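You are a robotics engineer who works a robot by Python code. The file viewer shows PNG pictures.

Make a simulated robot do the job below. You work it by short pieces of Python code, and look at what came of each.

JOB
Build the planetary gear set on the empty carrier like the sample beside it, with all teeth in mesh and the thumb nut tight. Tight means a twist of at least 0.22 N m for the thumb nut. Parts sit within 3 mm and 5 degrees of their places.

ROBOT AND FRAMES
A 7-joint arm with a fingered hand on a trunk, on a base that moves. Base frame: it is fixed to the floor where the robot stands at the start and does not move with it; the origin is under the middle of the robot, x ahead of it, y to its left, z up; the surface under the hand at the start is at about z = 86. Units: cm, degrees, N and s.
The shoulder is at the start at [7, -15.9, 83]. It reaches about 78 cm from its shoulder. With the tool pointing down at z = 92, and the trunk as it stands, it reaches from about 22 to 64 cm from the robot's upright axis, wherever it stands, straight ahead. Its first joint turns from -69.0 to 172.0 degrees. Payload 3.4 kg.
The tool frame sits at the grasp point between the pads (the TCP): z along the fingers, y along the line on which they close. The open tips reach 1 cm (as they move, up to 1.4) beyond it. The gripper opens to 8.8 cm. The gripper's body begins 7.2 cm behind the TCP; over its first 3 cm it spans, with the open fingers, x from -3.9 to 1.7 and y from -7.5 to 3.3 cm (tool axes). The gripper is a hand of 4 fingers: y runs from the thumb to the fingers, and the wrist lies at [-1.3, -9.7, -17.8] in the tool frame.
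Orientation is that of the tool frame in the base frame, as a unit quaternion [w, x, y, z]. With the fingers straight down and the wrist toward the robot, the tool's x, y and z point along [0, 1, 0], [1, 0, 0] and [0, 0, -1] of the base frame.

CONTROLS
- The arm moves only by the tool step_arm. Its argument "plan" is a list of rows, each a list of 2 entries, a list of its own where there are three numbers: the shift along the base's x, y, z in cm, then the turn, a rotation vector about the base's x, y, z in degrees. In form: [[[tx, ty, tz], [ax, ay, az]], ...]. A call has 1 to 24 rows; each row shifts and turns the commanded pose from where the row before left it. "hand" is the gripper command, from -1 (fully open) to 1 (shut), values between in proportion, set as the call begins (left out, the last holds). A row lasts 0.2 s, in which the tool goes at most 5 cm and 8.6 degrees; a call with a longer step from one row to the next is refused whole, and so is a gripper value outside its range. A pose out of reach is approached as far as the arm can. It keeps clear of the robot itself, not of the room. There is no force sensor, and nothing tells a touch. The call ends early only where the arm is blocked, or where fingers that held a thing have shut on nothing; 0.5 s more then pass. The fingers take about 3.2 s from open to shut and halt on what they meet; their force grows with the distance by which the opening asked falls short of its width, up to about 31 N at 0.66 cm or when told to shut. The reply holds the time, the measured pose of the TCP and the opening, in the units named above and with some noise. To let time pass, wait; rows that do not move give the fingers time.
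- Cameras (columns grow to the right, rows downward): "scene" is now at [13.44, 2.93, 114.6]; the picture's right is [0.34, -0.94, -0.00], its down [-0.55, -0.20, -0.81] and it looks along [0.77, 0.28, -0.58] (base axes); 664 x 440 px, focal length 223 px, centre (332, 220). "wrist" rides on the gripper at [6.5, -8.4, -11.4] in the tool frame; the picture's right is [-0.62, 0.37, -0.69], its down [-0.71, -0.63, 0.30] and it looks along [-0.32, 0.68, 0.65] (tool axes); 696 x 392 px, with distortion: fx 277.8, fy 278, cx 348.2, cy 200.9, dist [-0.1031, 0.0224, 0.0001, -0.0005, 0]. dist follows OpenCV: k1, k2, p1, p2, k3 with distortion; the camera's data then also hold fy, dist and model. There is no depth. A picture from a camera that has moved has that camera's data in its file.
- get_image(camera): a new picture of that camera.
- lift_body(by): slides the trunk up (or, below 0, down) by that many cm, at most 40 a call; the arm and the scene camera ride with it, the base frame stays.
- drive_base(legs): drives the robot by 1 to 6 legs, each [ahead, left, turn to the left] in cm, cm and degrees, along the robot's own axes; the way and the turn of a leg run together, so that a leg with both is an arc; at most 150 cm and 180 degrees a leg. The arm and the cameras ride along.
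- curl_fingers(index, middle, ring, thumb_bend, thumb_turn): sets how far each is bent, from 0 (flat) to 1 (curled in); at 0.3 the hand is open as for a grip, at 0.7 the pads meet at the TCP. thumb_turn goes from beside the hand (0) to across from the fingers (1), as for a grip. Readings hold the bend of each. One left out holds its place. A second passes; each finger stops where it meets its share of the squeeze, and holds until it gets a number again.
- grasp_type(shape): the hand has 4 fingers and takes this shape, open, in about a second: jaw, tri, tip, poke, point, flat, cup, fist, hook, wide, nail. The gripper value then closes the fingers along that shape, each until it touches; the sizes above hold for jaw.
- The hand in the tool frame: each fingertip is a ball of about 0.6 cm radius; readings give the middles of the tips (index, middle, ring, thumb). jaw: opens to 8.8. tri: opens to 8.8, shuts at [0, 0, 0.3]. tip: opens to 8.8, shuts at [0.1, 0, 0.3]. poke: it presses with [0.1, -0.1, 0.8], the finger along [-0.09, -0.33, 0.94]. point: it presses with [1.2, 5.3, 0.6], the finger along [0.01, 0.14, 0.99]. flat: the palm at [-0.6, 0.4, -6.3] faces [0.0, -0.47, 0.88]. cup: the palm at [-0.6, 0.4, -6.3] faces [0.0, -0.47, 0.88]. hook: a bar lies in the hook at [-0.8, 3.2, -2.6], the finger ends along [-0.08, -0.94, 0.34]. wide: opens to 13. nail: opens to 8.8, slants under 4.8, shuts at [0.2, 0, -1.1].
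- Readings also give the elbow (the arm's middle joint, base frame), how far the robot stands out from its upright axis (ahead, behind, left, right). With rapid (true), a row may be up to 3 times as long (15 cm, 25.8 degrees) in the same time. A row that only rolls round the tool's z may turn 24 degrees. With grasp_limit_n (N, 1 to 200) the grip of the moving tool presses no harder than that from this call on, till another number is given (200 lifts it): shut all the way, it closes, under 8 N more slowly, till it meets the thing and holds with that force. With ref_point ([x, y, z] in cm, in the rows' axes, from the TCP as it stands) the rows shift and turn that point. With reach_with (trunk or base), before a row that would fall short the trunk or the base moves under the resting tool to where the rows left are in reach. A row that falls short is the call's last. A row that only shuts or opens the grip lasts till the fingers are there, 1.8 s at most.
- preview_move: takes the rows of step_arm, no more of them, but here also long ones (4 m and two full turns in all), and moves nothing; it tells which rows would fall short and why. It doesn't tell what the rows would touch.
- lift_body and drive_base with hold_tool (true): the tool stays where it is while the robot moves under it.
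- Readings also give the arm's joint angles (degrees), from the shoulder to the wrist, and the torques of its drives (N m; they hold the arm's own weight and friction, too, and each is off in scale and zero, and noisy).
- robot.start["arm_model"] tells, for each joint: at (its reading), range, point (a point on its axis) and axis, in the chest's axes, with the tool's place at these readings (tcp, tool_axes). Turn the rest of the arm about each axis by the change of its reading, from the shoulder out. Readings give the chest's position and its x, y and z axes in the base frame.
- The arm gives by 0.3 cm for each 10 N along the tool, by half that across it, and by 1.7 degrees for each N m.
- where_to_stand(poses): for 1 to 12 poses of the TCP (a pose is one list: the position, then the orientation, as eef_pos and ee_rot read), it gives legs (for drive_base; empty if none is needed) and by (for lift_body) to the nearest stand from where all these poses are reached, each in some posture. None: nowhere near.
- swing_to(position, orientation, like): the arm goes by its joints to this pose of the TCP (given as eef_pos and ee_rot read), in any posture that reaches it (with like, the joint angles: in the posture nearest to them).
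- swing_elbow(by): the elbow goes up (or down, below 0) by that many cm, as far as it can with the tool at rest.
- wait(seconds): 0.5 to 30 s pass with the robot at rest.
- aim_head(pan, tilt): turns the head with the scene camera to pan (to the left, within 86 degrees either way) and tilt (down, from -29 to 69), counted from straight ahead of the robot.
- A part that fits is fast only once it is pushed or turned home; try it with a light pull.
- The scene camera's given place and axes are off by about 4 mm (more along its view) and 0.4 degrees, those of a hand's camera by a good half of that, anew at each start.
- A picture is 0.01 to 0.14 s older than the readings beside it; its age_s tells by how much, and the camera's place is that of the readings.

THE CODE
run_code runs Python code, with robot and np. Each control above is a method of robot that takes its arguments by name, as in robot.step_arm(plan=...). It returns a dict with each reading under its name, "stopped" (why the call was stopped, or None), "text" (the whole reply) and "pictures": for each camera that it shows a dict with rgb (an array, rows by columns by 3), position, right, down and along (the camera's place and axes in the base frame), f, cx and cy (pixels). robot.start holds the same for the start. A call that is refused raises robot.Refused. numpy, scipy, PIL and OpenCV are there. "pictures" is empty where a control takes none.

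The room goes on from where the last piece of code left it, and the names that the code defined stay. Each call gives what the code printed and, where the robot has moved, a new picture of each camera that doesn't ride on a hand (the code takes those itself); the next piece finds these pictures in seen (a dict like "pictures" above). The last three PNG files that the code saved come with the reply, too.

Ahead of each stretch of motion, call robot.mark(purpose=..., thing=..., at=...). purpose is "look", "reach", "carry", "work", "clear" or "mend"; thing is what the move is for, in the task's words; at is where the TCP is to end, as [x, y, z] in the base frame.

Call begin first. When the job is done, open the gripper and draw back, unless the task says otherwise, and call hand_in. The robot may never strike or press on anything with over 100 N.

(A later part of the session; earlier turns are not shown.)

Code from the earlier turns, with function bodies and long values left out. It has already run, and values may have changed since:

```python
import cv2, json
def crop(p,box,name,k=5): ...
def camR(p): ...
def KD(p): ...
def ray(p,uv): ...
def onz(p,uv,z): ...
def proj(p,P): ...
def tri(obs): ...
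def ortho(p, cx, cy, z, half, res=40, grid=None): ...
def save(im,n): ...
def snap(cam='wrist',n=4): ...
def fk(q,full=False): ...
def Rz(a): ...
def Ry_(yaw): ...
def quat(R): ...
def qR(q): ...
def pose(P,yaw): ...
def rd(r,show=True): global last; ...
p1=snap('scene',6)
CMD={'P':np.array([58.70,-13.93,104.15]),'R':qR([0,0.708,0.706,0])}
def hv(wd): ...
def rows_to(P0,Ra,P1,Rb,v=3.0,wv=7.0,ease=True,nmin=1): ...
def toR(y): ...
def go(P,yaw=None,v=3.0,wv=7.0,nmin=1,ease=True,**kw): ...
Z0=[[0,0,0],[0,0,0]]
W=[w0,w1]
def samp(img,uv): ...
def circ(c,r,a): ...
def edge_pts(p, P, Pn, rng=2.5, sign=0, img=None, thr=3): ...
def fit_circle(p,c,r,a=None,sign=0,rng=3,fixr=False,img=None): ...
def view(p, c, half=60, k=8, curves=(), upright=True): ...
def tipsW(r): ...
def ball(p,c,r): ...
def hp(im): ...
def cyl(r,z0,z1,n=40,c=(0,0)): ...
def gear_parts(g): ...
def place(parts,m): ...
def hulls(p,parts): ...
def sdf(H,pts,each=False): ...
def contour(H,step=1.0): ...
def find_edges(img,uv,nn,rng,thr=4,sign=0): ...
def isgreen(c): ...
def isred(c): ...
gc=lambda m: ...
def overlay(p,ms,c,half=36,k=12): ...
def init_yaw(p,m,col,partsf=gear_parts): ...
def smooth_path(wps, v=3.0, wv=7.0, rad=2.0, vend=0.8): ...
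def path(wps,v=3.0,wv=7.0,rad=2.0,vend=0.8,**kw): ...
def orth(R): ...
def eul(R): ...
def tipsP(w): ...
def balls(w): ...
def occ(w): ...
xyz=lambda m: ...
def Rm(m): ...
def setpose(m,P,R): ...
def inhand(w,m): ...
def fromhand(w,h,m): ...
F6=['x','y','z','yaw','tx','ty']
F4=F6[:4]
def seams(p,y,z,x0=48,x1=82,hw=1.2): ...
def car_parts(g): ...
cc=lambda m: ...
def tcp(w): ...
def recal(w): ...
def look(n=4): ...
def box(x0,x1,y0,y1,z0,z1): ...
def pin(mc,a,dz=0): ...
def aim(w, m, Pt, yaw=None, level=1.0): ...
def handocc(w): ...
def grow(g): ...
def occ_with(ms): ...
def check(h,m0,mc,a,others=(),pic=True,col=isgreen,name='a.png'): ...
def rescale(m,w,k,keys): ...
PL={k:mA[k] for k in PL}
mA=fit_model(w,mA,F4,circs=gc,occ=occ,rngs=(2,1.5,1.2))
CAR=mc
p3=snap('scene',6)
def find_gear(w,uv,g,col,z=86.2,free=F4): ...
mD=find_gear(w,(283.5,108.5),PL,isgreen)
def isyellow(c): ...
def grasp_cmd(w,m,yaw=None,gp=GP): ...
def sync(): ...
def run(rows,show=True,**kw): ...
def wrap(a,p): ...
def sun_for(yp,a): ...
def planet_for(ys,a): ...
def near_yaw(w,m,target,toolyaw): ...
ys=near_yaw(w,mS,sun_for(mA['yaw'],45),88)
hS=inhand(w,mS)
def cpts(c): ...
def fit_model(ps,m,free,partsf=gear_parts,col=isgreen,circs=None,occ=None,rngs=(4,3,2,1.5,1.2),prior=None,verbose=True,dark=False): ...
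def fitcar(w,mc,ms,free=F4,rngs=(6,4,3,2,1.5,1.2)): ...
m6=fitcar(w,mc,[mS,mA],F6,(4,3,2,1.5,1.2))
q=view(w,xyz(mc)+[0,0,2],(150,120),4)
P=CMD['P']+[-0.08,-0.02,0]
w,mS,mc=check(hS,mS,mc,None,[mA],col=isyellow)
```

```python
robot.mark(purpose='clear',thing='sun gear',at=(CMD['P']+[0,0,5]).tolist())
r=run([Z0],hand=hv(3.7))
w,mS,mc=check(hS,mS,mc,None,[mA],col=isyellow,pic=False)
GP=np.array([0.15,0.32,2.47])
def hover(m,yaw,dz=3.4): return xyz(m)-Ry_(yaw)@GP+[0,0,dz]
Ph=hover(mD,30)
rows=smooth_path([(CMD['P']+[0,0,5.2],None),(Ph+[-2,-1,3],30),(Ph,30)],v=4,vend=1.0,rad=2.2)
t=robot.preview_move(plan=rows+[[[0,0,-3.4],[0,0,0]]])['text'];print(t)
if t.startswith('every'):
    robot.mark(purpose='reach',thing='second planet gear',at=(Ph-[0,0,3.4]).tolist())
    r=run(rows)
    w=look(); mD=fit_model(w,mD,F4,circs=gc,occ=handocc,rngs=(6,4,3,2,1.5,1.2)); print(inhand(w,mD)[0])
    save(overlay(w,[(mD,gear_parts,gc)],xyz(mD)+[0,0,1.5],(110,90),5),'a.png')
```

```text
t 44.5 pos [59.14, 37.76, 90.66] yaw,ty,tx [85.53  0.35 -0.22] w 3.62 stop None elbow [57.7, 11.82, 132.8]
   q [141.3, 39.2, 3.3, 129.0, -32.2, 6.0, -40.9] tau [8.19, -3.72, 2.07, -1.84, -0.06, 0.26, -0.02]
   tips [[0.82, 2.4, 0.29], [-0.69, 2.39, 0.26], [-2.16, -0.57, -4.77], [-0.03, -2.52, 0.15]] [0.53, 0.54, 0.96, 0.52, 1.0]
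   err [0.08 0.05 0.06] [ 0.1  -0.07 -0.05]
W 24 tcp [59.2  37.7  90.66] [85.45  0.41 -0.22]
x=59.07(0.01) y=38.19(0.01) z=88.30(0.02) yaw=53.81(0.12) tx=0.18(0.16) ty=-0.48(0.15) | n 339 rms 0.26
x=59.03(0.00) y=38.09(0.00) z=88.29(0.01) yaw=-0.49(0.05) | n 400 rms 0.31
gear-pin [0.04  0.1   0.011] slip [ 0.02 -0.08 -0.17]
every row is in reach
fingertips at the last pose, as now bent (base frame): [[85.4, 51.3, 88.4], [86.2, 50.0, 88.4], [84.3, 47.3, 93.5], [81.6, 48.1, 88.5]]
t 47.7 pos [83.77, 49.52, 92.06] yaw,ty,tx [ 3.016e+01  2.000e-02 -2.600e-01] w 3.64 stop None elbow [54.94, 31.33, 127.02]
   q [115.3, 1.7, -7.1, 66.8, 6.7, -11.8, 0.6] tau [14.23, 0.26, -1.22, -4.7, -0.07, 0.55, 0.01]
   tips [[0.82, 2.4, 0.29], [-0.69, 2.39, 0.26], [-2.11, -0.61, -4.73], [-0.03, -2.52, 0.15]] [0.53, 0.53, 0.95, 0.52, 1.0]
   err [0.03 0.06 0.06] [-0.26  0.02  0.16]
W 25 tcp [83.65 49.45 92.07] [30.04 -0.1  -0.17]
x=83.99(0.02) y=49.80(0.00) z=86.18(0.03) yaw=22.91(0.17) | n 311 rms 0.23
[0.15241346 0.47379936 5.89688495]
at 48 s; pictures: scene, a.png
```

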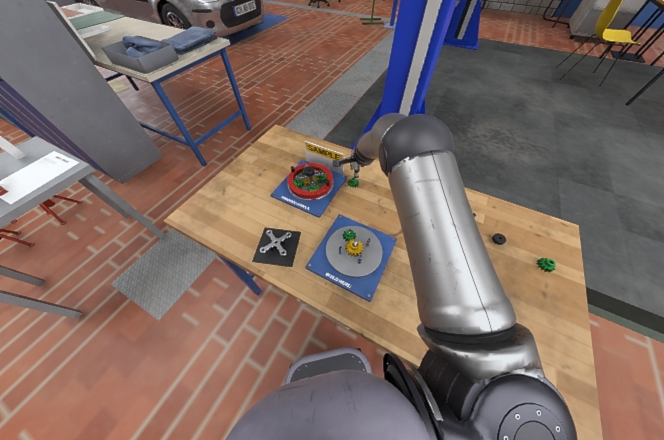

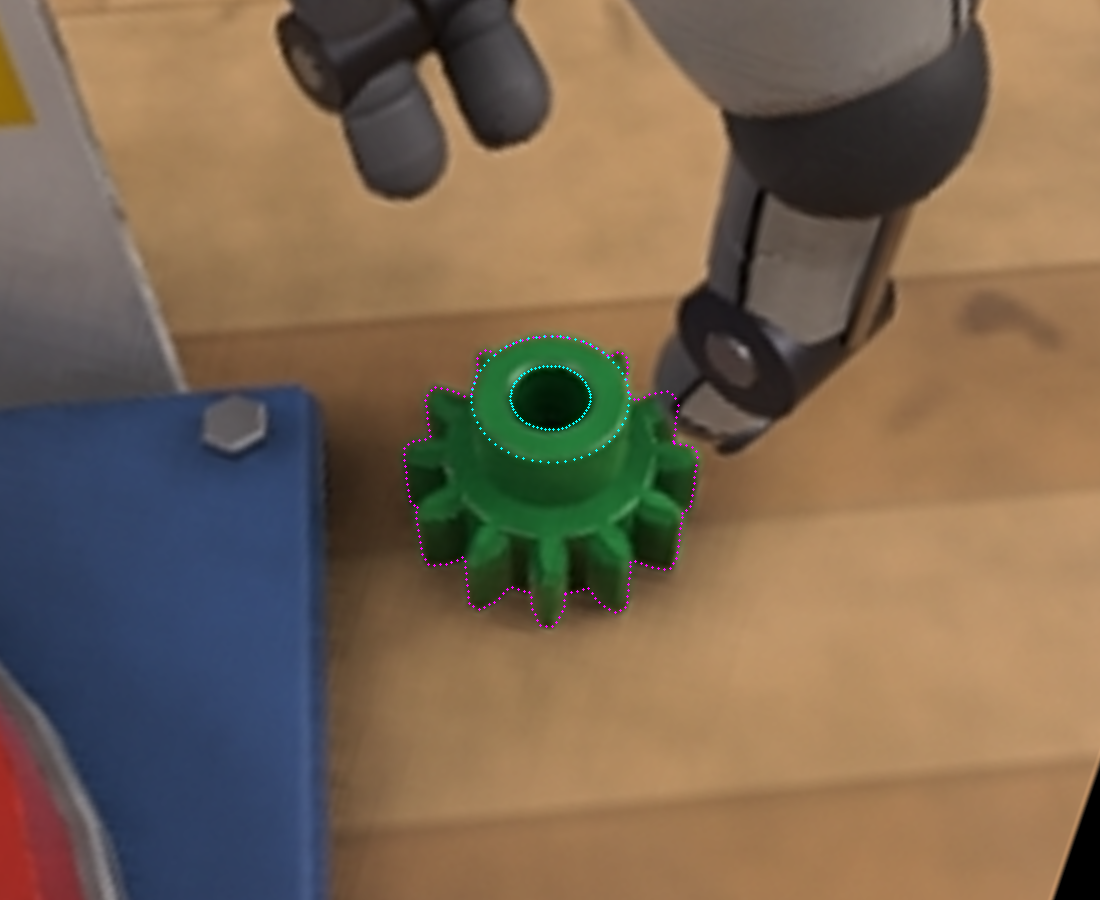

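```python
def pick(w,m,col=isgreen):
    Pn,Rn=grasp_cmd(w,m,gp=GP)
    r=path([(Pn+[0,0,1.8],Rn),(Pn,Rn)],v=1.5,vend=.5,rad=1,show=False)
    w=look(); m=fit_model(w,m,F4,col=col,circs=gc,occ=occ,rngs=(6,4,3,2,1.5,1.2)); h=inhand(w,m); print('in tool',h[0])
    e=h[0]-GP
    if np.abs(e).max()>0.5: print('NOT CLOSED'); return w,m,h
    if abs(e[2])>0.09 or np.abs(e[:2]).max()>0.22:
        r=run([[(tcp(w)[1]@e).tolist(),[0,0,0]]],show=False)
    r=run([Z0],hand=1,grasp_limit_n=12)
    w=look(); m=fromhand(w,(np.array([.17,.3,2.45]),h[1]),m); m=fit_model(w,m,F4,col=col,circs=gc,occ=occ,rngs=(6,4,3),verbose=False); m=init_yaw(w,m,col)
    m=fit_model(w,m,F6,col=col,circs=gc,occ=occ,rngs=(4,3,2,1.5,1.2)); h=inhand(w,m); print('in tool',h[0])
    save(overlay(w,[(m,gear_parts,gc)],xyz(m)+[0,0,1.5],56,8),'a.png')
    return w,m,h
w,mD,hD=pick(w,mD)
```

```text
W 26 tcp [83.92 49.37 88.66] [30.2  -0.18 -0.24]
x=84.15(0.02) y=49.82(0.00) z=86.26(0.02) yaw=23.13(0.15) | n 337 rms 0.23
in tool [0.28799132 0.42231149 2.39853526]
t 52.0 pos [83.86, 49.38, 88.6] yaw,ty,tx [30.15 -0.14 -0.21] w 1.07 stop None elbow [56.25, 31.23, 124.61]
   q [110.0, 2.3, -6.6, 63.9, 6.7, -9.4, 0.5] tau [14.57, -0.17, -1.0, -4.98, -0.03, 0.39, 0.03]
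   tips [[0.78, 1.03, 0.43], [-0.76, 0.73, 0.35], [-2.0, -0.56, -5.15], [-0.03, -1.58, 0.31]] [0.66, 0.69, 0.99, 0.62, 1.0]
   err [-0.01 -0.15  0.03] [-0.21 -0.14  0.16]
W 27 tcp [83.93 49.35 88.68] [30.2  -0.2  -0.21]
x=83.74(0.02) y=49.60(0.01) z=86.29(0.02) yaw=22.52(0.20) tx=-0.43(0.19) ty=-0.33(0.20) | n 330 rms 0.23
in tool [ 0.32456502 -0.04076567  2.39086564]
at 52 s; pictures: scene, a.png
```

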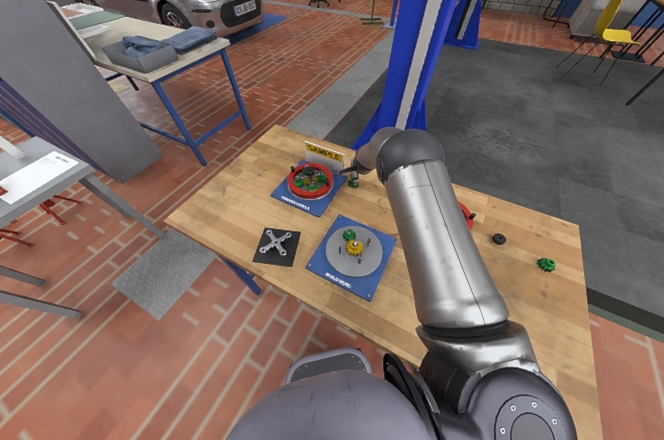

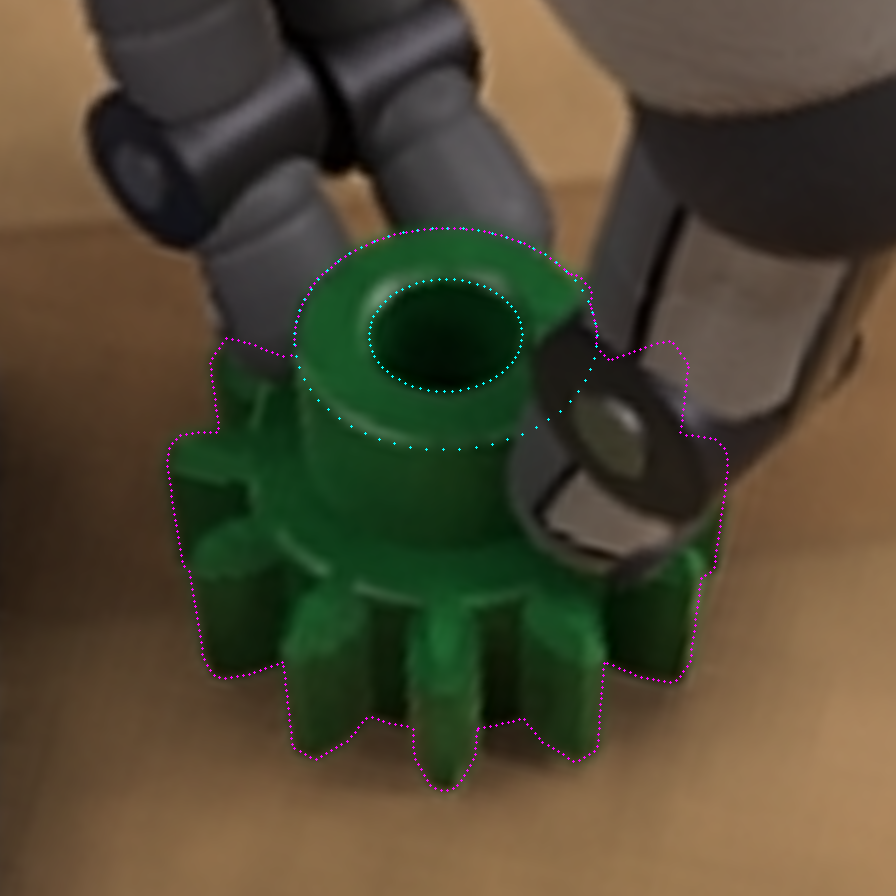

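```python
CAR=dict(CAR,x=59.06,y=38.14,z=88.21,yaw=0.03)
def fitcar(w,mc,ms,free=['x','y','z'],rngs=(6,4,3,2,1.5,1.2)): return fit_model(w,dict(mc,yaw=.03),free,partsf=car_parts,col=None,circs=cc,occ=occ_with(ms),rngs=rngs,dark=True)
def on(m,a,mc=None):
    mc=mc or CAR; P=xyz(mc) if a is None else pin(mc,a); return dict(m,x=P[0],y=P[1],z=P[2],tx=0,ty=0)
SET={None:on(mS,None),45:on(mA,45)}
def carry(w,m,h,a,toolyaw,thing,via=()):
    yp=near_yaw(w,m,planet_for(SET[None]['yaw'],a),toolyaw)
    Pn,Rn=aim(w,m,pin(CAR,a,4.35),yp); print(Pn,eul(Rn))
    d=Pn-CMD['P']; d[2]=0; d/=np.linalg.norm(d); y0=eul(CMD['R'])[0]
    top=97.0
    rows=smooth_path([(CMD['P']+[0,0,4],None)]+list(via)+[(np.r_[(Pn-12*d)[:2],top],y0+0.6*(eul(Rn)[0]-y0)),(np.r_[Pn[:2],top],Rn),(Pn,Rn)],v=3.8,vend=.9,rad=2.0)
    t=robot.preview_move(plan=rows[:24])['text'];print(len(rows),t[:200])
    if not t.startswith('every'): return
    robot.mark(purpose='carry',thing=thing,at=(Pn-[0,0,4.35]).tolist())
    run(rows)
def sunfit(w,mc,held):
    return fit_model(w,on(SET[None],None,mc),['yaw'],col=isyellow,occ=occ_with([held]),rngs=(3,2,1.5,1.2))
carry(w,mD,hD,225,95,'second planet gear')
w,mD,mc=check(hD,mD,CAR,225,SET.values()); ms=sunfit(w,mc,mD); print('phase err',wrap(mD['yaw']-planet_for(ms['yaw'],225),30))
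```

```text
[56.37136757 35.36413444 94.84294591] [ 8.573e+01  5.400e-01 -3.000e-02]
13 every row is in reach
fingertips at the last pose, as now bent (base frame): [[55.6, 36.3, 94.5], [57.1, 35.9, 94.6], [58.5, 34.5, 100.1], [56.2, 33.7, 94.6]]
t 55.8 pos [56.33, 35.23, 94.95] yaw,ty,tx [85.64  0.46 -0.1 ] w 1.09 stop None elbow [54.09, 8.71, 136.54]
   q [157.6, 39.0, -4.9, 139.3, -31.4, 3.3, -40.3] tau [6.7, -4.01, 2.62, -2.2, -0.12, 0.27, 0.01]
   tips [[0.78, 1.03, 0.43], [-0.78, 0.65, 0.3], [-2.03, -0.4, -5.59], [0.01, -1.51, 0.22]] [0.65, 0.7, 1.0, 0.61, 1.0]
   err [-0.04 -0.13  0.11] [-0.07 -0.08 -0.08]
W 28 tcp [56.27 35.21 95.05] [ 8.553e+01  3.500e-01 -6.000e-02]
x=56.00(0.01) y=35.18(0.01) z=92.66(0.02) yaw=79.59(0.19) tx=-1.14(0.21) ty=-2.71(0.19) | n 328 rms 0.24
x=58.90(0.01) y=38.04(0.01) z=88.34(0.01) | n 318 rms 0.34
gear-pin [0.069 0.112 4.321] slip [-0.08  0.    0.  ]
numpy/_core/fromnumeric.py:3860: RuntimeWarning: Mean of empty slice.
  return _methods._mean(a, axis=axis, dtype=dtype,
numpy/_core/_methods.py:144: RuntimeWarning: invalid value encountered in scalar divide
  ret = ret.dtype.type(ret / rcount)
yaw=53.81(0.00) | n 0 rms nan
phase err 1.3367264699694488
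at 56 s; pictures: scene, a.png
```

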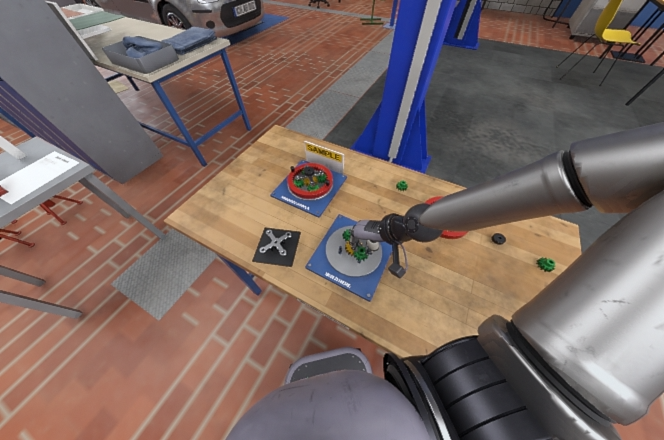

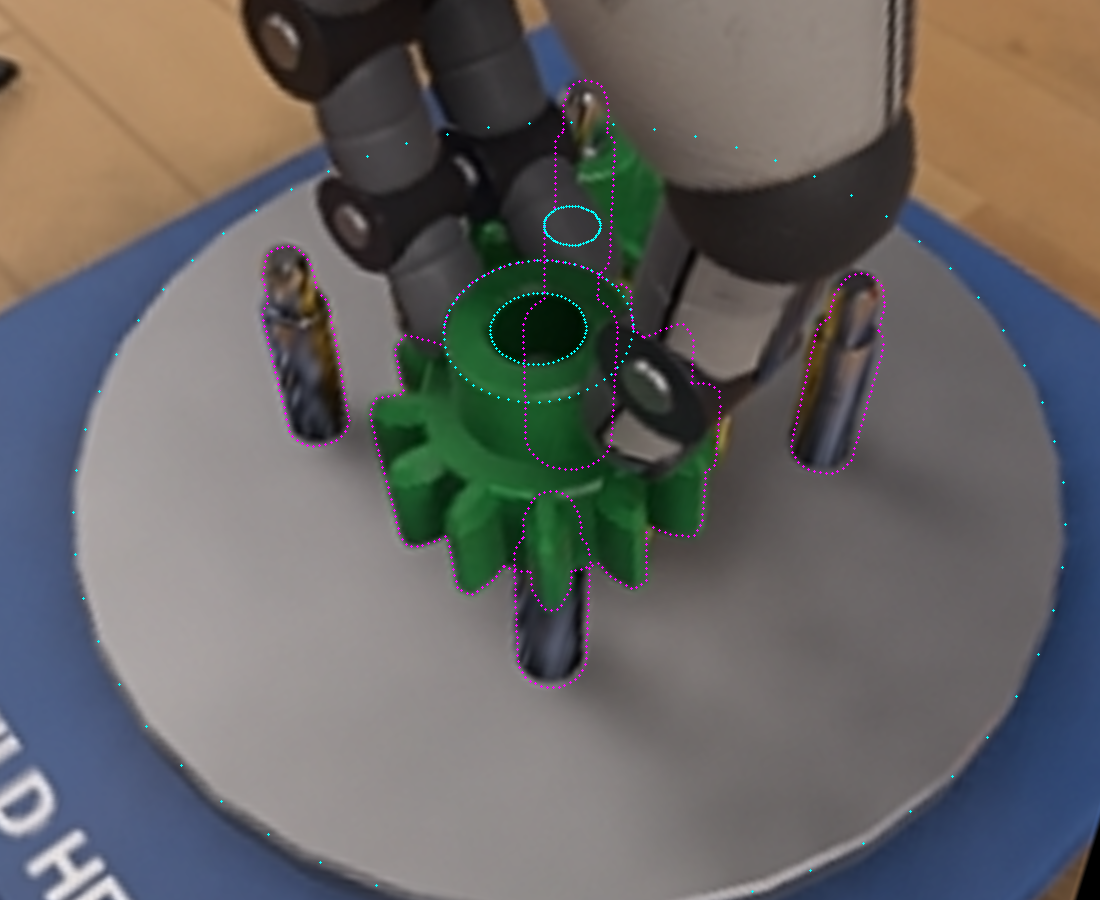

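```python
def near_arc(w,mc):
    out=[]; c=xyz(mc)
    for a in np.arange(0,360,10):
        n=Rz(a+5)@[1,0,0]
        if (w['position']-c-n*mc['Rd'])@n>-0.7:
            aa=np.radians([a-1,a+5,a+11]); out.append(np.vstack([circ(c,mc['Rd']-.7,aa),circ(c-[0,0,1],mc['Rd']+.9,aa)]))
    return hulls(w,out)
def fitcar(w,mc,ms,free=['x','y','z'],rngs=(6,4,3,2,1.5,1.2),extra=lambda w:[]):
    return fit_model(w,dict(mc,yaw=.03),free,partsf=car_parts,col=None,circs=cc,occ=lambda w:occ_with(ms)(w)+near_arc(w,mc)+extra(w),rngs=rngs,dark=True)
mc=fitcar(w,CAR,[mD]+list(SET.values())); print(xyz(mD)-pin(mc,225)); _=fitcar(w,mc,[mD]+list(SET.values()),F6,(2,1.5,1.2))
for i in(20,21,23,24): fitcar(W[i],CAR,[fromhand(W[i],hS,mS),mA])
save(overlay(w,[(mc,car_parts,cc),(mD,gear_parts,gc)],xyz(mD)+[0,0,.5],(110,90),5),'a.png')
```

```text
x=58.95(0.01) y=38.13(0.01) z=88.29(0.01) | n 208 rms 0.25
[0.02043276 0.0218789  4.36464609]
x=58.95(0.01) y=38.14(0.01) z=88.30(0.01) yaw=-0.09(0.12) tx=-0.23(0.13) ty=-0.17(0.16) | n 206 rms 0.23
x=59.01(0.00) y=38.15(0.00) z=88.19(0.01) | n 460 rms 0.24
x=59.07(0.00) y=38.25(0.00) z=88.22(0.01) | n 415 rms 0.24
x=59.00(0.00) y=38.14(0.01) z=88.21(0.01) | n 350 rms 0.24
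x=59.09(0.00) y=38.20(0.01) z=88.23(0.01) | n 320 rms 0.23
at 56 s; pictures: a.png
```

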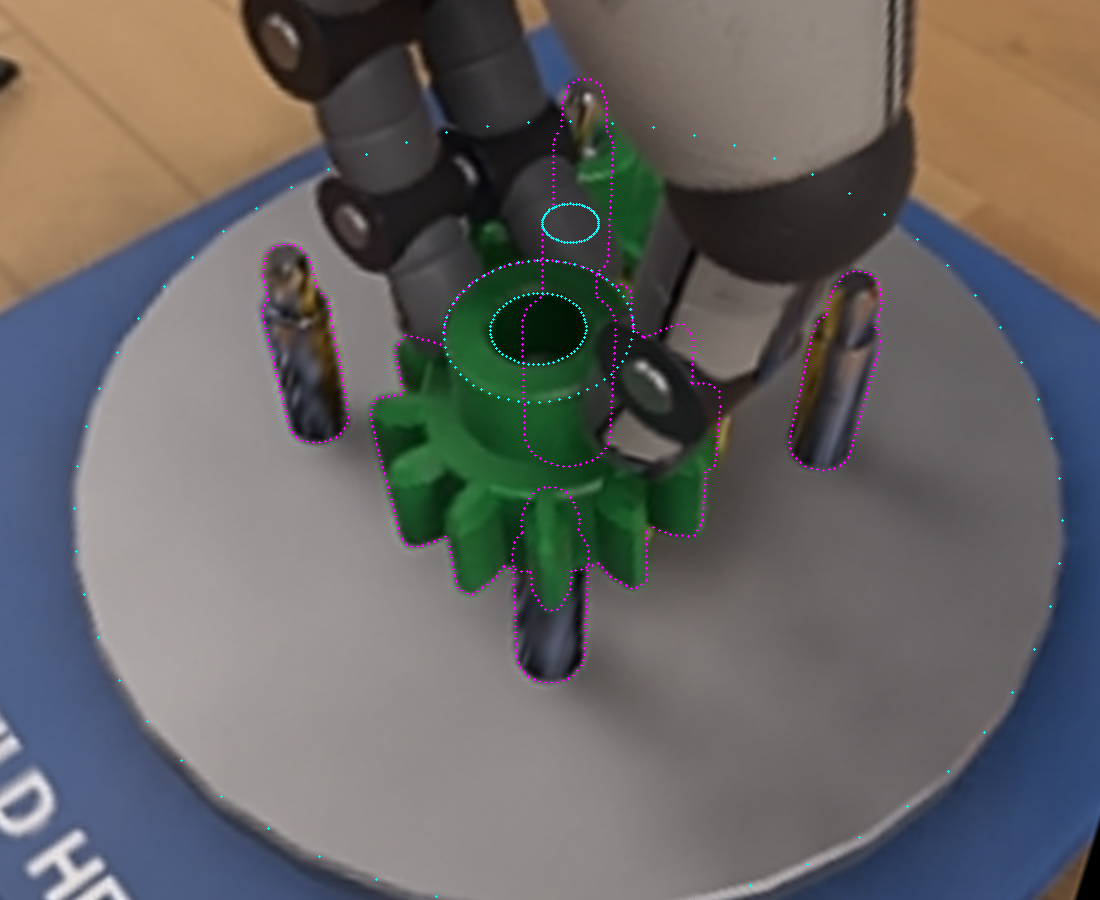

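```python
def lower(w,m,mc,a,z,level=1.0,fixxy=True,zfix=0.3):
    h=inhand(w,m); yp=m['yaw']+(wrap(planet_for(SET[None]['yaw'],a)-m['yaw'],30) if level else 0)
    z0=m['z']-mc['z']
    if level: Pn,Rn=aim(w,m,pin(mc,a,z),yp,level)
    else:
        hub=xyz(m)+Rm(m)@[0,0,2.0 if z0<2.6 else 0.5]; d=pin(mc,a)-hub; d[2]=z-z0; Pn,Rn=w['cmd'][0]+d,w['cmd'][1]
    path([(Pn+[0,0,z0-z-zfix],Rn),(Pn,Rn)],v=0.6,wv=3,vend=.3,rad=.2)
    w,m,mc=check(h,m,mc,a,SET.values()); print('phase err',wrap(m['yaw']-planet_for(SET[None]['yaw'],a),30))
    return w,m,mc
w,mD,mc=lower(w,mD,mc,225,3.1)
```

```text
t 57.0 pos [56.34, 35.23, 93.75] yaw,ty,tx [84.46  3.16  1.07] w 1.09 stop None elbow [55.15, 7.95, 134.56]
   q [154.2, 43.0, -4.6, 137.5, -32.4, 3.0, -40.9] tau [6.79, -4.87, 2.34, -1.37, -0.09, 0.35, -0.07]
   tips [[0.78, 1.03, 0.43], [-0.78, 0.65, 0.3], [-2.03, -0.4, -5.59], [0.02, -1.57, 0.27]] [0.66, 0.69, 1.0, 0.61, 1.0]
   err [-0.12 -0.06  0.19] [-0.12 -0.06  0.1 ]
W 29 tcp [56.41 35.09 93.54] [84.53  2.99  0.94]
x=55.99(0.01) y=35.11(0.01) z=91.16(0.02) yaw=78.17(0.20) tx=-0.39(0.21) ty=1.49(0.19) | n 340 rms 0.24
x=58.98(0.01) y=38.01(0.01) z=88.21(0.01) | n 178 rms 0.24
gear-pin [-0.019  0.073  2.947] slip [ 0.04 -0.01  0.01]
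phase err -0.07682854310394305
at 57 s; pictures: scene, a.png
```

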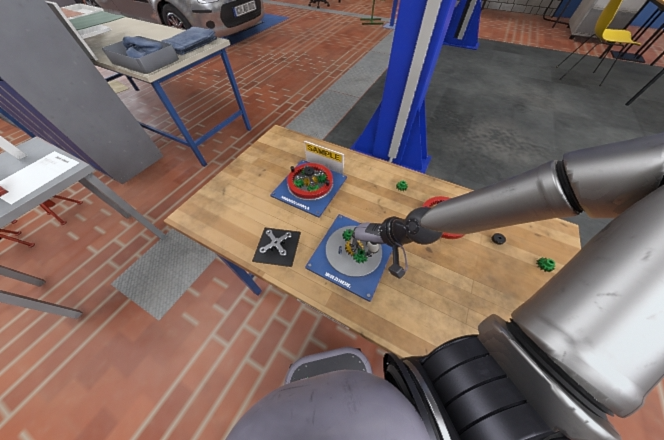

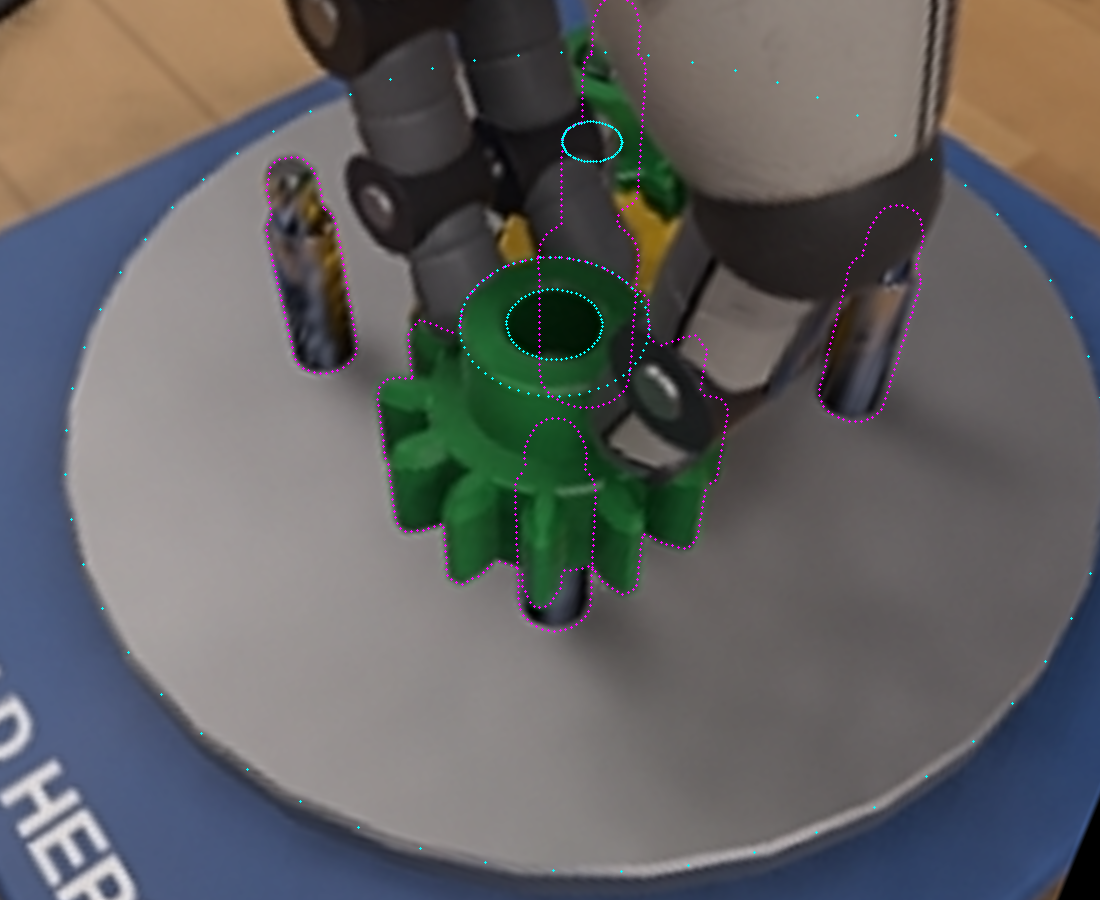

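```python
w,mD,mc=lower(w,mD,mc,225,0.9,level=0)
z=mD['z']-mc['z']
if z<1.15 and np.hypot(mD['tx'],mD['ty'])<4:
    w,mD,mc=lower(w,mD,mc,225,0.03,level=0)
```

```text
t 58.6 pos [56.53, 35.19, 91.64] yaw,ty,tx [84.46  3.16  1.07] w 1.09 stop None elbow [56.62, 8.29, 133.28]
   q [148.9, 43.8, -3.6, 136.0, -33.5, 5.8, -42.0] tau [7.2, -4.15, 1.74, -2.46, -0.13, 0.33, -0.12]
   tips [[0.78, 1.01, 0.31], [-0.7, 0.73, 0.32], [-2.03, -0.4, -5.59], [-0.05, -1.58, 0.15]] [0.66, 0.69, 1.0, 0.61, 1.0]
   err [ 0.06 -0.02  0.12] [-0.12 -0.06  0.1 ]
W 30 tcp [56.5  35.16 91.63] [84.41  2.95  1.06]
x=55.99(0.01) y=35.25(0.01) z=89.29(0.02) yaw=77.34(0.18) tx=1.03(0.19) ty=2.59(0.18) | n 347 rms 0.21
x=58.99(0.01) y=38.14(0.01) z=88.26(0.01) | n 179 rms 0.24
gear-pin [-0.028  0.08   1.032] slip [ 0.1   0.06 -0.03]
phase err -0.910976228599111
t 59.6 pos [56.44, 35.04, 90.6] yaw,ty,tx [84.47  2.94  0.95] w 1.1 stop None elbow [57.12, 8.74, 132.91]
   q [146.3, 44.0, -3.1, 135.5, -34.1, 7.5, -42.5] tau [6.86, -4.12, 1.47, -2.35, -0.14, 0.26, -0.12]
   tips [[0.84, 1.1, 0.36], [-0.8, 0.74, 0.33], [-2.03, -0.4, -5.59], [-0.05, -1.58, 0.15]] [0.65, 0.69, 1.0, 0.61, 1.0]
   err [ 0.03 -0.13  0.09] [-0.24 -0.28  0.1 ]
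W 31 tcp [56.38 35.02 90.65] [84.36  2.95  1.11]
x=55.93(0.01) y=35.10(0.01) z=88.31(0.02) yaw=76.42(0.19) tx=0.15(0.20) ty=0.78(0.19) | n 306 rms 0.24
x=58.93(0.01) y=38.04(0.01) z=88.27(0.01) | n 136 rms 0.26
gear-pin [-0.032  0.028  0.044] slip [-0.05 -0.   -0.01]
phase err -1.82623059552634
at 60 s; pictures: scene, a.png
```

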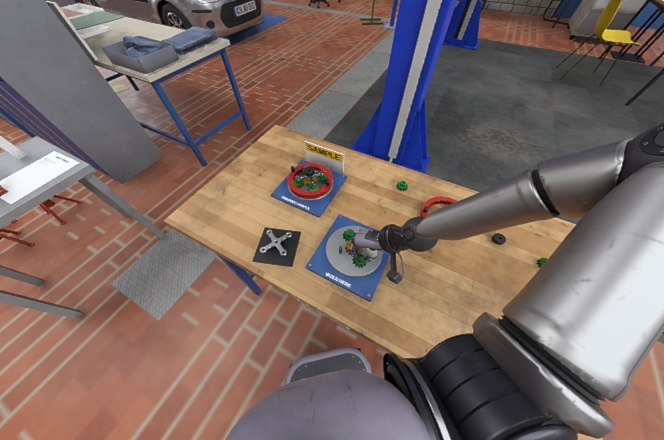

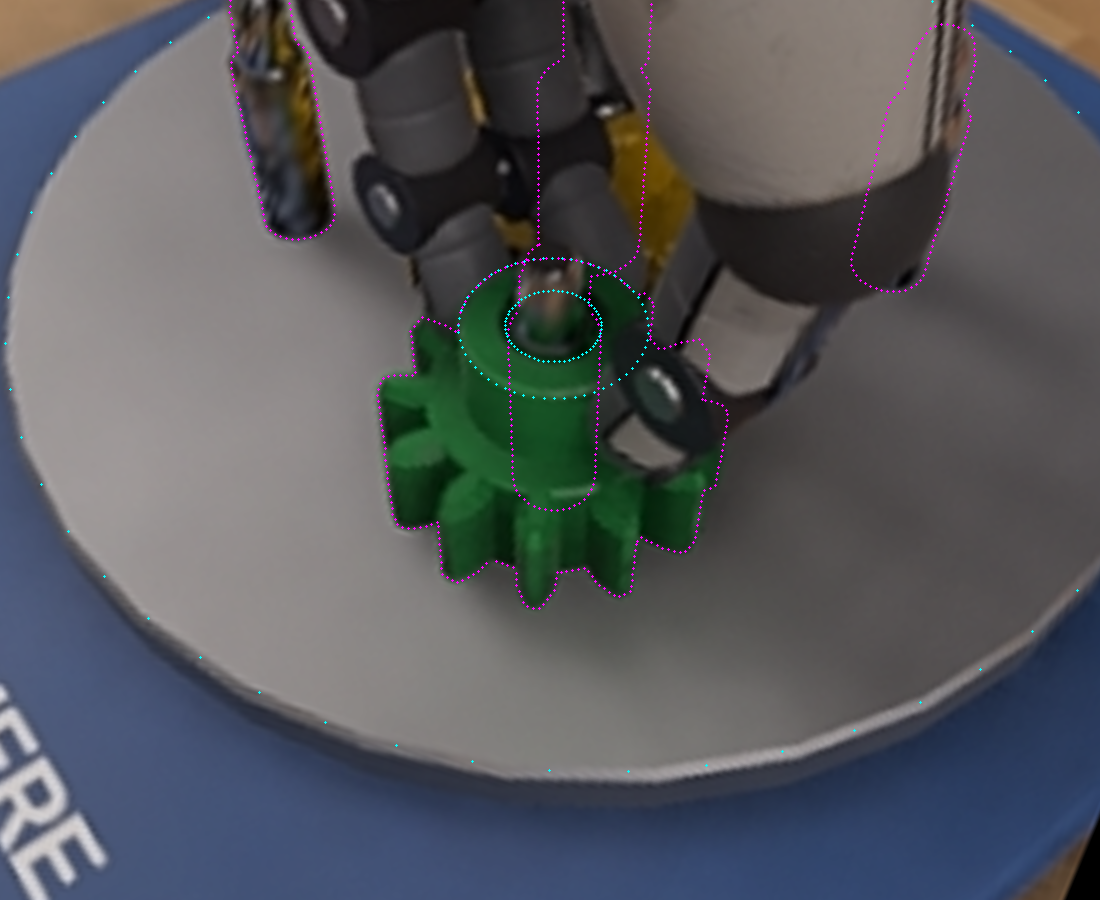

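```python
def blob(p,c,z,col=isgreen,h=4):
    im=ortho(p,c[0],c[1],z,h,20).astype(float); k=np.argwhere(col(im)); return np.array([c[0]+h-(k[:,0].mean()+.5)/20,c[1]+h-(k[:,1].mean()+.5)/20])
p4=snap('scene',6)
bias=np.array([83.97,49.77])-blob(p3,(84.5,50),87.4); cC=blob(p4,(92,34),87.4)+bias; print(bias,cC, blob(p1,(92,34),87.4)-blob(p1,(85,50),87.4)+[83.97,49.77])
robot.mark(purpose='clear',thing='second planet gear',at=(CMD['P']+[0,0,5]).tolist())
r=run([Z0],hand=hv(3.2))
w,mD,mc=check(inhand(w,mD),mD,mc,225,SET.values(),pic=False); SET[225]=on(mD,225)
mC=dict(PL,x=cC[0],y=cC[1],z=86.2,yaw=0,tx=0,ty=0)
Ph=hover(mC,20)
rows=smooth_path([(CMD['P']+[0,0,5.4],None),(Ph+[-2,0,3],20),(Ph,20)],v=4,vend=1.0,rad=2.2)
t=robot.preview_move(plan=rows+[[[0,0,-3.4],[0,0,0]]])['text'];print(t)
def refind(w,m,col=isgreen):
    c=blob(w,(m['x'],m['y']),87.5,col,5); m=dict(m,x=c[0],y=c[1]); m=fit_model(w,m,['x','y'],col=col,circs=gc,occ=handocc,rngs=(6,4,3),verbose=False)
    m=init_yaw(w,m,col); m=fit_model(w,m,F4,col=col,circs=gc,occ=handocc,rngs=(4,3,2,1.5,1.2)); print(inhand(w,m)[0])
    save(overlay(w,[(m,gear_parts,gc)],xyz(m)+[0,0,1.5],(110,90),5),'a.png'); return m
if t.startswith('every'):
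    robot.mark(purpose='reach',thing='third planet gear',at=(Ph-[0,0,3.4]).tolist())
    r=run(rows)
    w=look(); mC=refind(w,mC)
```

```text
[-0.73406459 -0.4346315 ] [90.7437699  33.33071537] [90.70061597 33.28682159]
t 61.3 pos [56.46, 35.08, 90.66] yaw,ty,tx [84.58  3.04  1.18] w 3.54 stop None elbow [57.29, 8.8, 132.7]
   q [146.1, 44.0, -3.1, 135.6, -34.1, 7.6, -42.6] tau [7.47, -3.74, 1.99, -2.27, -0.05, 0.49, -0.03]
   tips [[0.77, 2.17, 0.44], [-0.59, 2.67, 0.28], [-2.09, -0.57, -4.7], [0.09, -2.34, 0.19]] [0.55, 0.51, 0.95, 0.54, 1.0]
   err [ 0.05 -0.09  0.15] [-0.   -0.18  0.21]
W 32 tcp [56.11 34.94 90.58] [84.56  3.03  1.07]
x=55.73(0.01) y=35.15(0.01) z=88.19(0.02) yaw=81.02(0.17) tx=0.13(0.18) ty=-0.14(0.17) | n 337 rms 0.23
x=58.72(0.01) y=38.05(0.01) z=88.22(0.01) | n 128 rms 0.23
gear-pin [-0.021  0.077 -0.03 ] slip [-0.07  0.13  0.04]
every row is in reach
fingertips at the last pose, as now bent (base frame): [[92.3, 34.4, 88.3], [93.2, 33.3, 88.4], [90.6, 30.8, 93.4], [88.3, 32.2, 88.5]]
t 65.5 pos [90.43, 33.15, 92.23] yaw,ty,tx [20.27  0.22 -0.12] w 3.26 stop None elbow [59.68, 21.4, 127.87]
   q [120.5, 23.2, -8.9, 71.4, 0.3, -9.8, -6.5] tau [13.17, -3.42, -0.23, -4.63, 0.0, 0.5, -0.02]
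   tips [[0.77, 2.17, 0.44], [-0.72, 2.25, 0.35], [-2.09, -0.57, -4.7], [0.09, -2.34, 0.19]] [0.55, 0.55, 0.95, 0.53, 1.0]
   err [-0.06  0.07  0.16] [-0.12  0.23  0.27]
W 33 tcp [90.42 33.07 92.34] [2.014e+01 1.900e-01 2.000e-02]
x=90.81(0.02) y=33.57(0.01) z=86.35(0.03) yaw=9.99(0.15) | n 333 rms 0.23
[0.32736254 0.56218339 5.98863033]
at 65 s; pictures: scene, a.png
```

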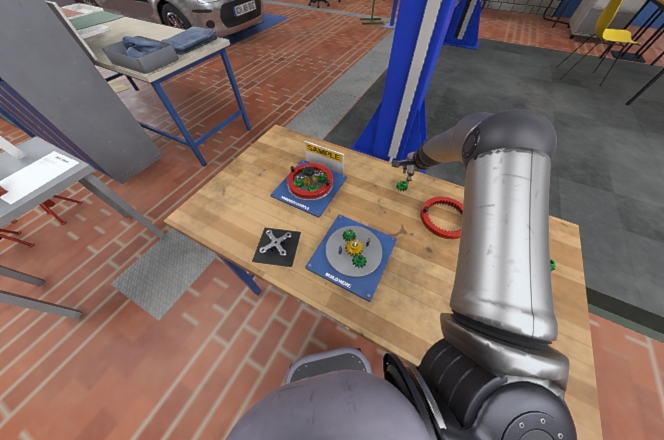

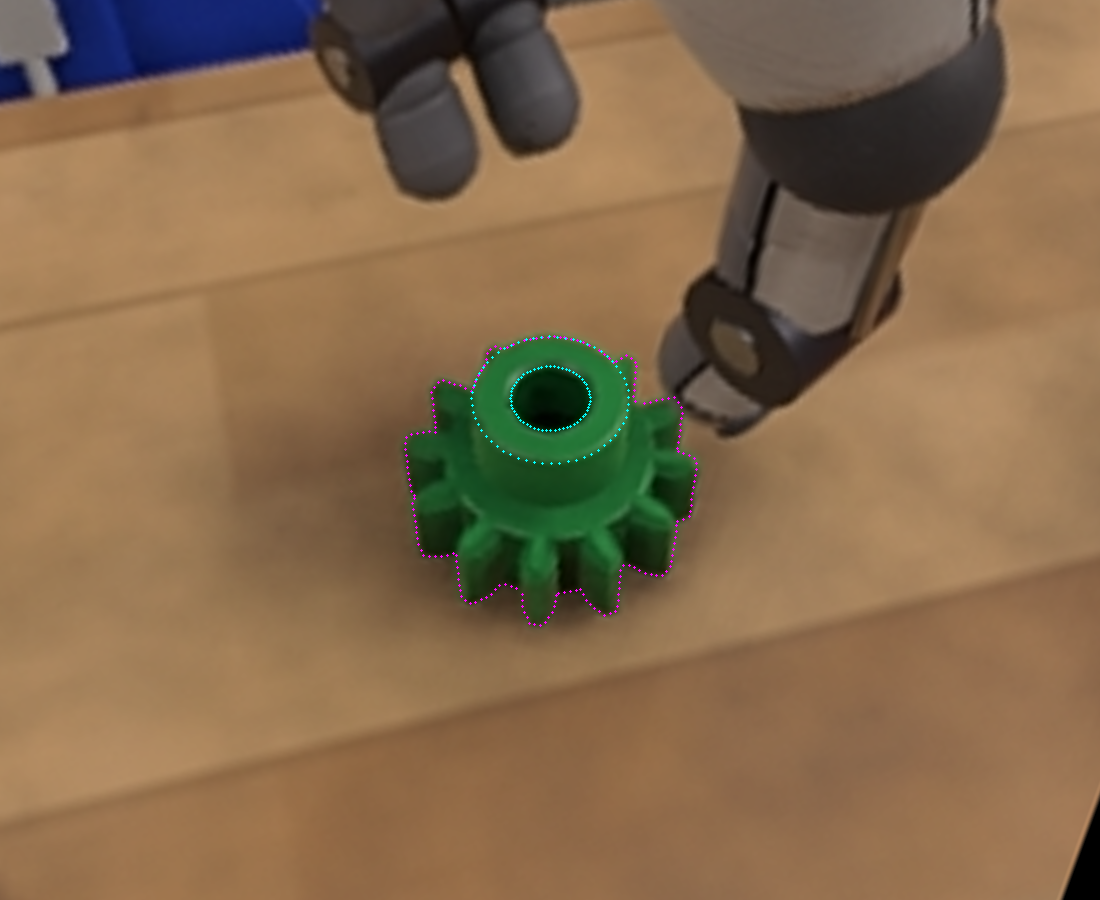

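```python
GP=np.array([0.15,0.25,2.46])
w,mC,hC=pick(w,mC)
if 0.8<last['width']<2.0 and mC['_rms']<0.3:
    SET[None]['yaw']=52.8
    carry(w,mC,hC,-45,42,'third planet gear')
    w,mC,mc=check(hC,mC,CAR,-45,SET.values(),name='b.png'); ms=sunfit(w,mc,mC); print('phase err',wrap(mC['yaw']-planet_for(ms['yaw'],-45),30))
```

```text
W 34 tcp [90.62 33.37 88.62] [20.26  0.16 -0.14]
x=90.78(0.02) y=33.64(0.00) z=86.13(0.02) yaw=10.17(0.15) | n 339 rms 0.23
in tool [0.19608686 0.25569733 2.48626886]
t 68.5 pos [90.7, 33.24, 88.66] yaw,ty,tx [20.27  0.22 -0.12] w 1.13 stop None elbow [60.71, 21.94, 125.32]
   q [114.1, 24.0, -6.3, 67.6, 0.4, -7.7, -6.7] tau [12.84, -1.65, -0.22, -5.04, -0.03, 0.37, 0.01]
   tips [[0.8, 1.08, 0.42], [-0.85, 0.95, 0.23], [-2.14, -0.59, -5.01], [0.0, -1.41, 0.23]] [0.64, 0.68, 0.99, 0.63, 1.0]
   err [-0.01 -0.12  0.12] [-0.12  0.23  0.27]
W 35 tcp [90.6  33.39 88.57] [20.26  0.14 -0.12]
x=90.64(0.02) y=33.67(0.01) z=86.17(0.02) yaw=6.54(0.23) tx=-0.75(0.20) ty=0.14(0.23) | n 314 rms 0.25
in tool [0.25030999 0.13899993 2.39638066]
[62.17069377 34.82299285 94.92251487] [3.306e+01 3.000e-02 7.600e-01]
13 every row is in reach
fingertips at the last pose, as now bent (base frame): [[62.6, 36.0, 94.6], [63.3, 34.5, 94.7], [62.8, 32.6, 100.1], [61.0, 34.0, 94.8]]
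t 72.0 pos [62.14, 34.82, 94.99] yaw,ty,tx [33.13 -0.28  0.76] w 0.86 stop None elbow [48.71, 22.24, 140.9]
   q [152.0, 7.2, -5.2, 140.8, 4.2, 27.1, -6.9] tau [7.83, -0.72, -0.68, -2.86, -0.13, 0.41, 0.01]
   tips [[0.8, 1.08, 0.42], [-0.72, 0.8, 0.23], [-2.09, -0.33, -5.51], [0.02, -1.4, 0.26]] [0.64, 0.68, 1.0, 0.64, 1.0]
   err [-0.03 -0.    0.07] [-0.   -0.31  0.07]
W 36 tcp [62.16 34.66 94.94] [33.07 -0.21  0.65]
x=62.14(0.02) y=35.00(0.01) z=92.48(0.02) yaw=20.40(0.21) tx=-0.59(0.19) ty=0.07(0.21) | n 321 rms 0.23
x=59.11(0.00) y=37.94(0.00) z=88.18(0.01) | n 418 rms 0.29
gear-pin [0.06  0.029 4.303] slip [0.03 0.   0.07]
yaw=49.61(0.13) | n 234 rms 0.38
phase err -3.446253237414563
at 72 s; pictures: scene, a.png, b.png
```

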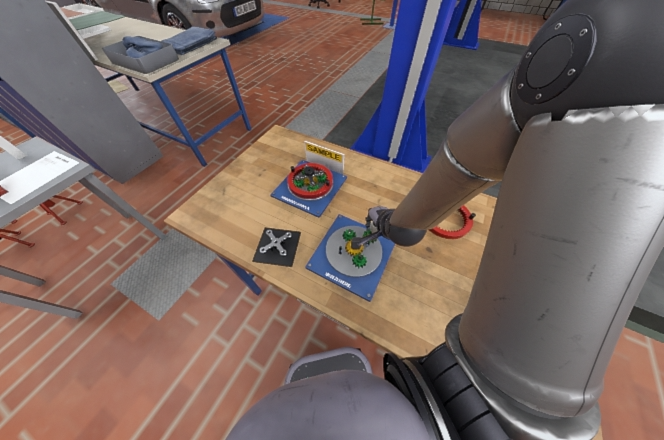

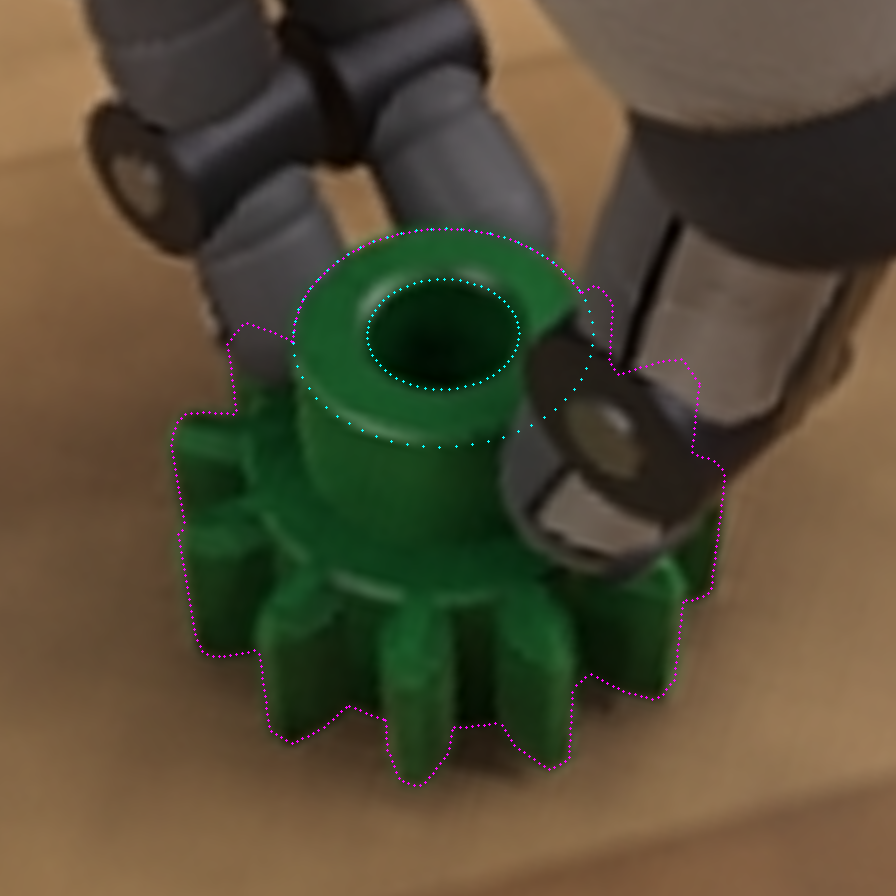

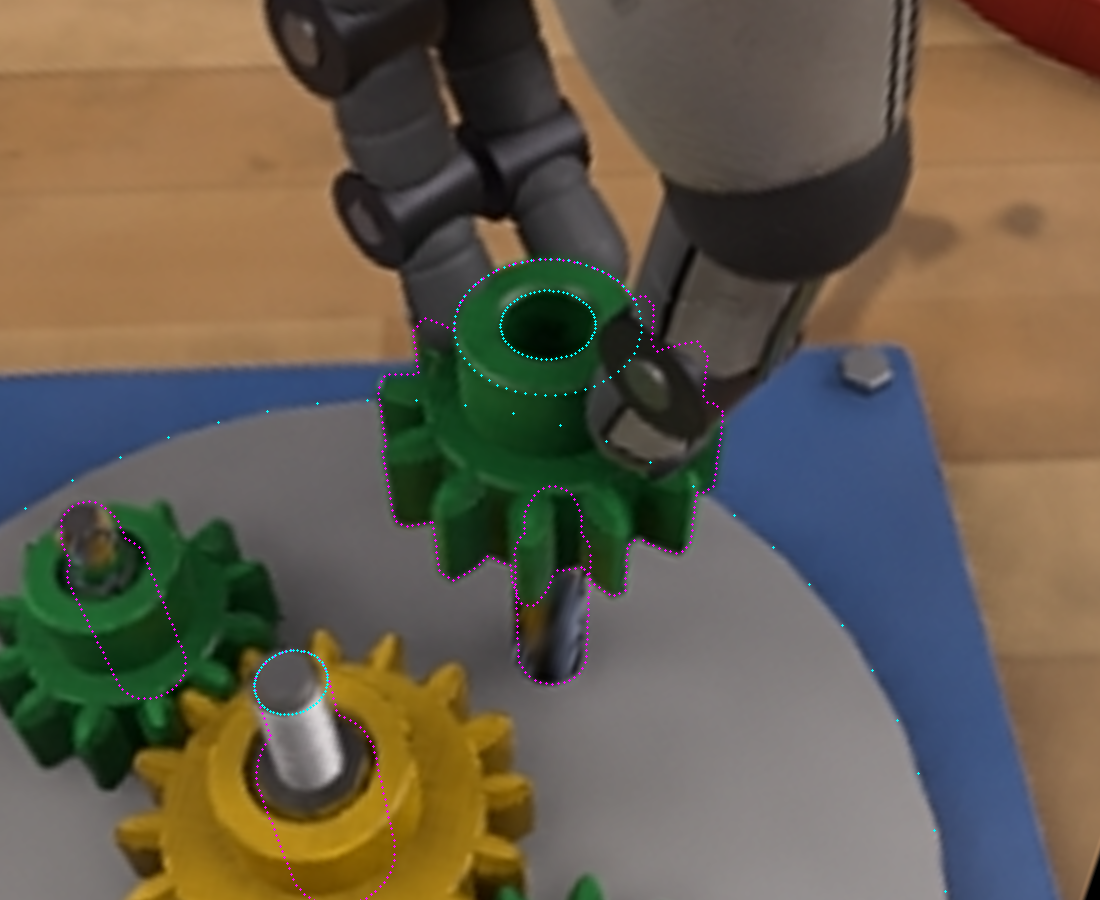

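```python
def sunfit(w,mc,held):
    oc=[held]+[on(SET[a],a,mc) for a in SET if a is not None]
    m=init_yaw(w,on(SET[None],None,mc),isyellow); m['yaw']=SET[None]['yaw']+wrap(m['yaw']-SET[None]['yaw'],22.5)
    m=fit_model(w,m,['x','y','yaw'],col=isyellow,occ=occ_with(oc),rngs=(3,2,1.5,1.2),prior=dict(x=.05,y=.05)); print('sun off',(xyz(m)-xyz(mc)).round(2)); return m
ms=sunfit(w,mc,mC)
assert ms['_rms']<0.33
SET[None]['yaw']=ms['yaw']
def seat(w,m,mc,a):
    w,m,mc=lower(w,m,mc,a,3.1)
    if m['z']-mc['z']<3.35 and np.hypot(m['tx'],m['ty'])<4:
        w,m,mc=lower(w,m,mc,a,0.85,level=0)
        if m['z']-mc['z']<1.15 and np.hypot(m['tx'],m['ty'])<4:
            w,m,mc=lower(w,m,mc,a,0.03,level=0)
    return w,m,mc
w,mC,mc=seat(w,mC,mc,-45)
```

```text
x=59.11(0.01) y=37.98(0.00) yaw=49.63(0.12) | n 183 rms 0.28
sun off [0.   0.05 0.  ]
t 73.3 pos [62.02, 34.65, 93.83] yaw,ty,tx [36.51  0.3   1.18] w 0.86 stop None elbow [50.44, 21.38, 140.22]
   q [149.4, 11.1, -5.9, 140.2, -0.7, 29.1, -8.7] tau [7.96, -0.64, -0.12, -2.1, -0.1, 0.43, -0.03]
   tips [[0.8, 1.08, 0.42], [-0.72, 0.8, 0.23], [-2.09, -0.33, -5.51], [0.02, -1.4, 0.26]] [0.64, 0.68, 1.0, 0.64, 1.0]
   err [-0.11 -0.12  0.11] [-0.18  0.26  0.03]
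W 37 tcp [62.07 34.56 93.69] [3.639e+01 2.000e-02 1.320e+00]
x=62.02(0.02) y=34.92(0.01) z=91.24(0.02) yaw=23.72(0.21) tx=0.02(0.20) ty=0.27(0.21) | n 311 rms 0.23
x=59.12(0.00) y=37.99(0.00) z=88.16(0.01) | n 390 rms 0.28
gear-pin [-0.066 -0.105  3.082] slip [0. 0. 0.]
phase err -0.11307054398171346
t 74.8 pos [62.25, 34.81, 91.58] yaw,ty,tx [36.61  0.15  1.23] w 0.91 stop None elbow [52.58, 22.3, 138.25]
   q [143.7, 11.9, -5.2, 138.6, -1.2, 33.1, -8.7] tau [8.0, -0.94, -0.52, -1.94, -0.08, 0.58, -0.06]
   tips [[0.8, 1.15, 0.44], [-0.79, 0.83, 0.31], [-2.09, -0.33, -5.51], [0.02, -1.4, 0.26]] [0.63, 0.68, 1.0, 0.64, 1.0]
   err [ 0.06 -0.07  0.1 ] [-0.12  0.11  0.13]
W 38 tcp [62.11 34.69 91.62] [36.48  0.15  1.16]
x=62.05(0.02) y=35.09(0.01) z=89.16(0.02) yaw=22.92(0.23) tx=0.59(0.21) ty=1.31(0.25) | n 306 rms 0.25
x=59.09(0.00) y=38.00(0.00) z=88.27(0.01) | n 416 rms 0.31
gear-pin [-0.013  0.064  0.888] slip [0.04 0.03 0.  ]
phase err -0.9084729984707742
t 75.8 pos [62.01, 34.85, 90.71] yaw,ty,tx [36.51  0.2   1.13] w 0.92 stop None elbow [52.99, 23.03, 137.35]
   q [141.5, 11.9, -4.6, 137.9, -1.0, 34.6, -8.6] tau [8.52, -1.09, 0.77, -2.58, -0.2, 0.56, 0.07]
   tips [[0.8, 1.15, 0.44], [-0.79, 0.83, 0.31], [-2.09, -0.33, -5.51], [0.02, -1.4, 0.26]] [0.64, 0.68, 1.0, 0.64, 1.0]
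   err [-0.15  0.02  0.08] [-0.23  0.16  0.03]
W 39 tcp [62.11 34.73 90.74] [36.47  0.08  1.14]
x=62.08(0.02) y=35.09(0.01) z=88.30(0.02) yaw=23.84(0.24) tx=0.01(0.23) ty=0.23(0.26) | n 242 rms 0.28
x=59.13(0.00) y=37.96(0.00) z=88.26(0.00) | n 433 rms 0.31
gear-pin [-0.027  0.106  0.032] slip [-0.05 -0.01 -0.01]
phase err 0.011494752436238542
at 76 s; pictures: scene, a.png
```

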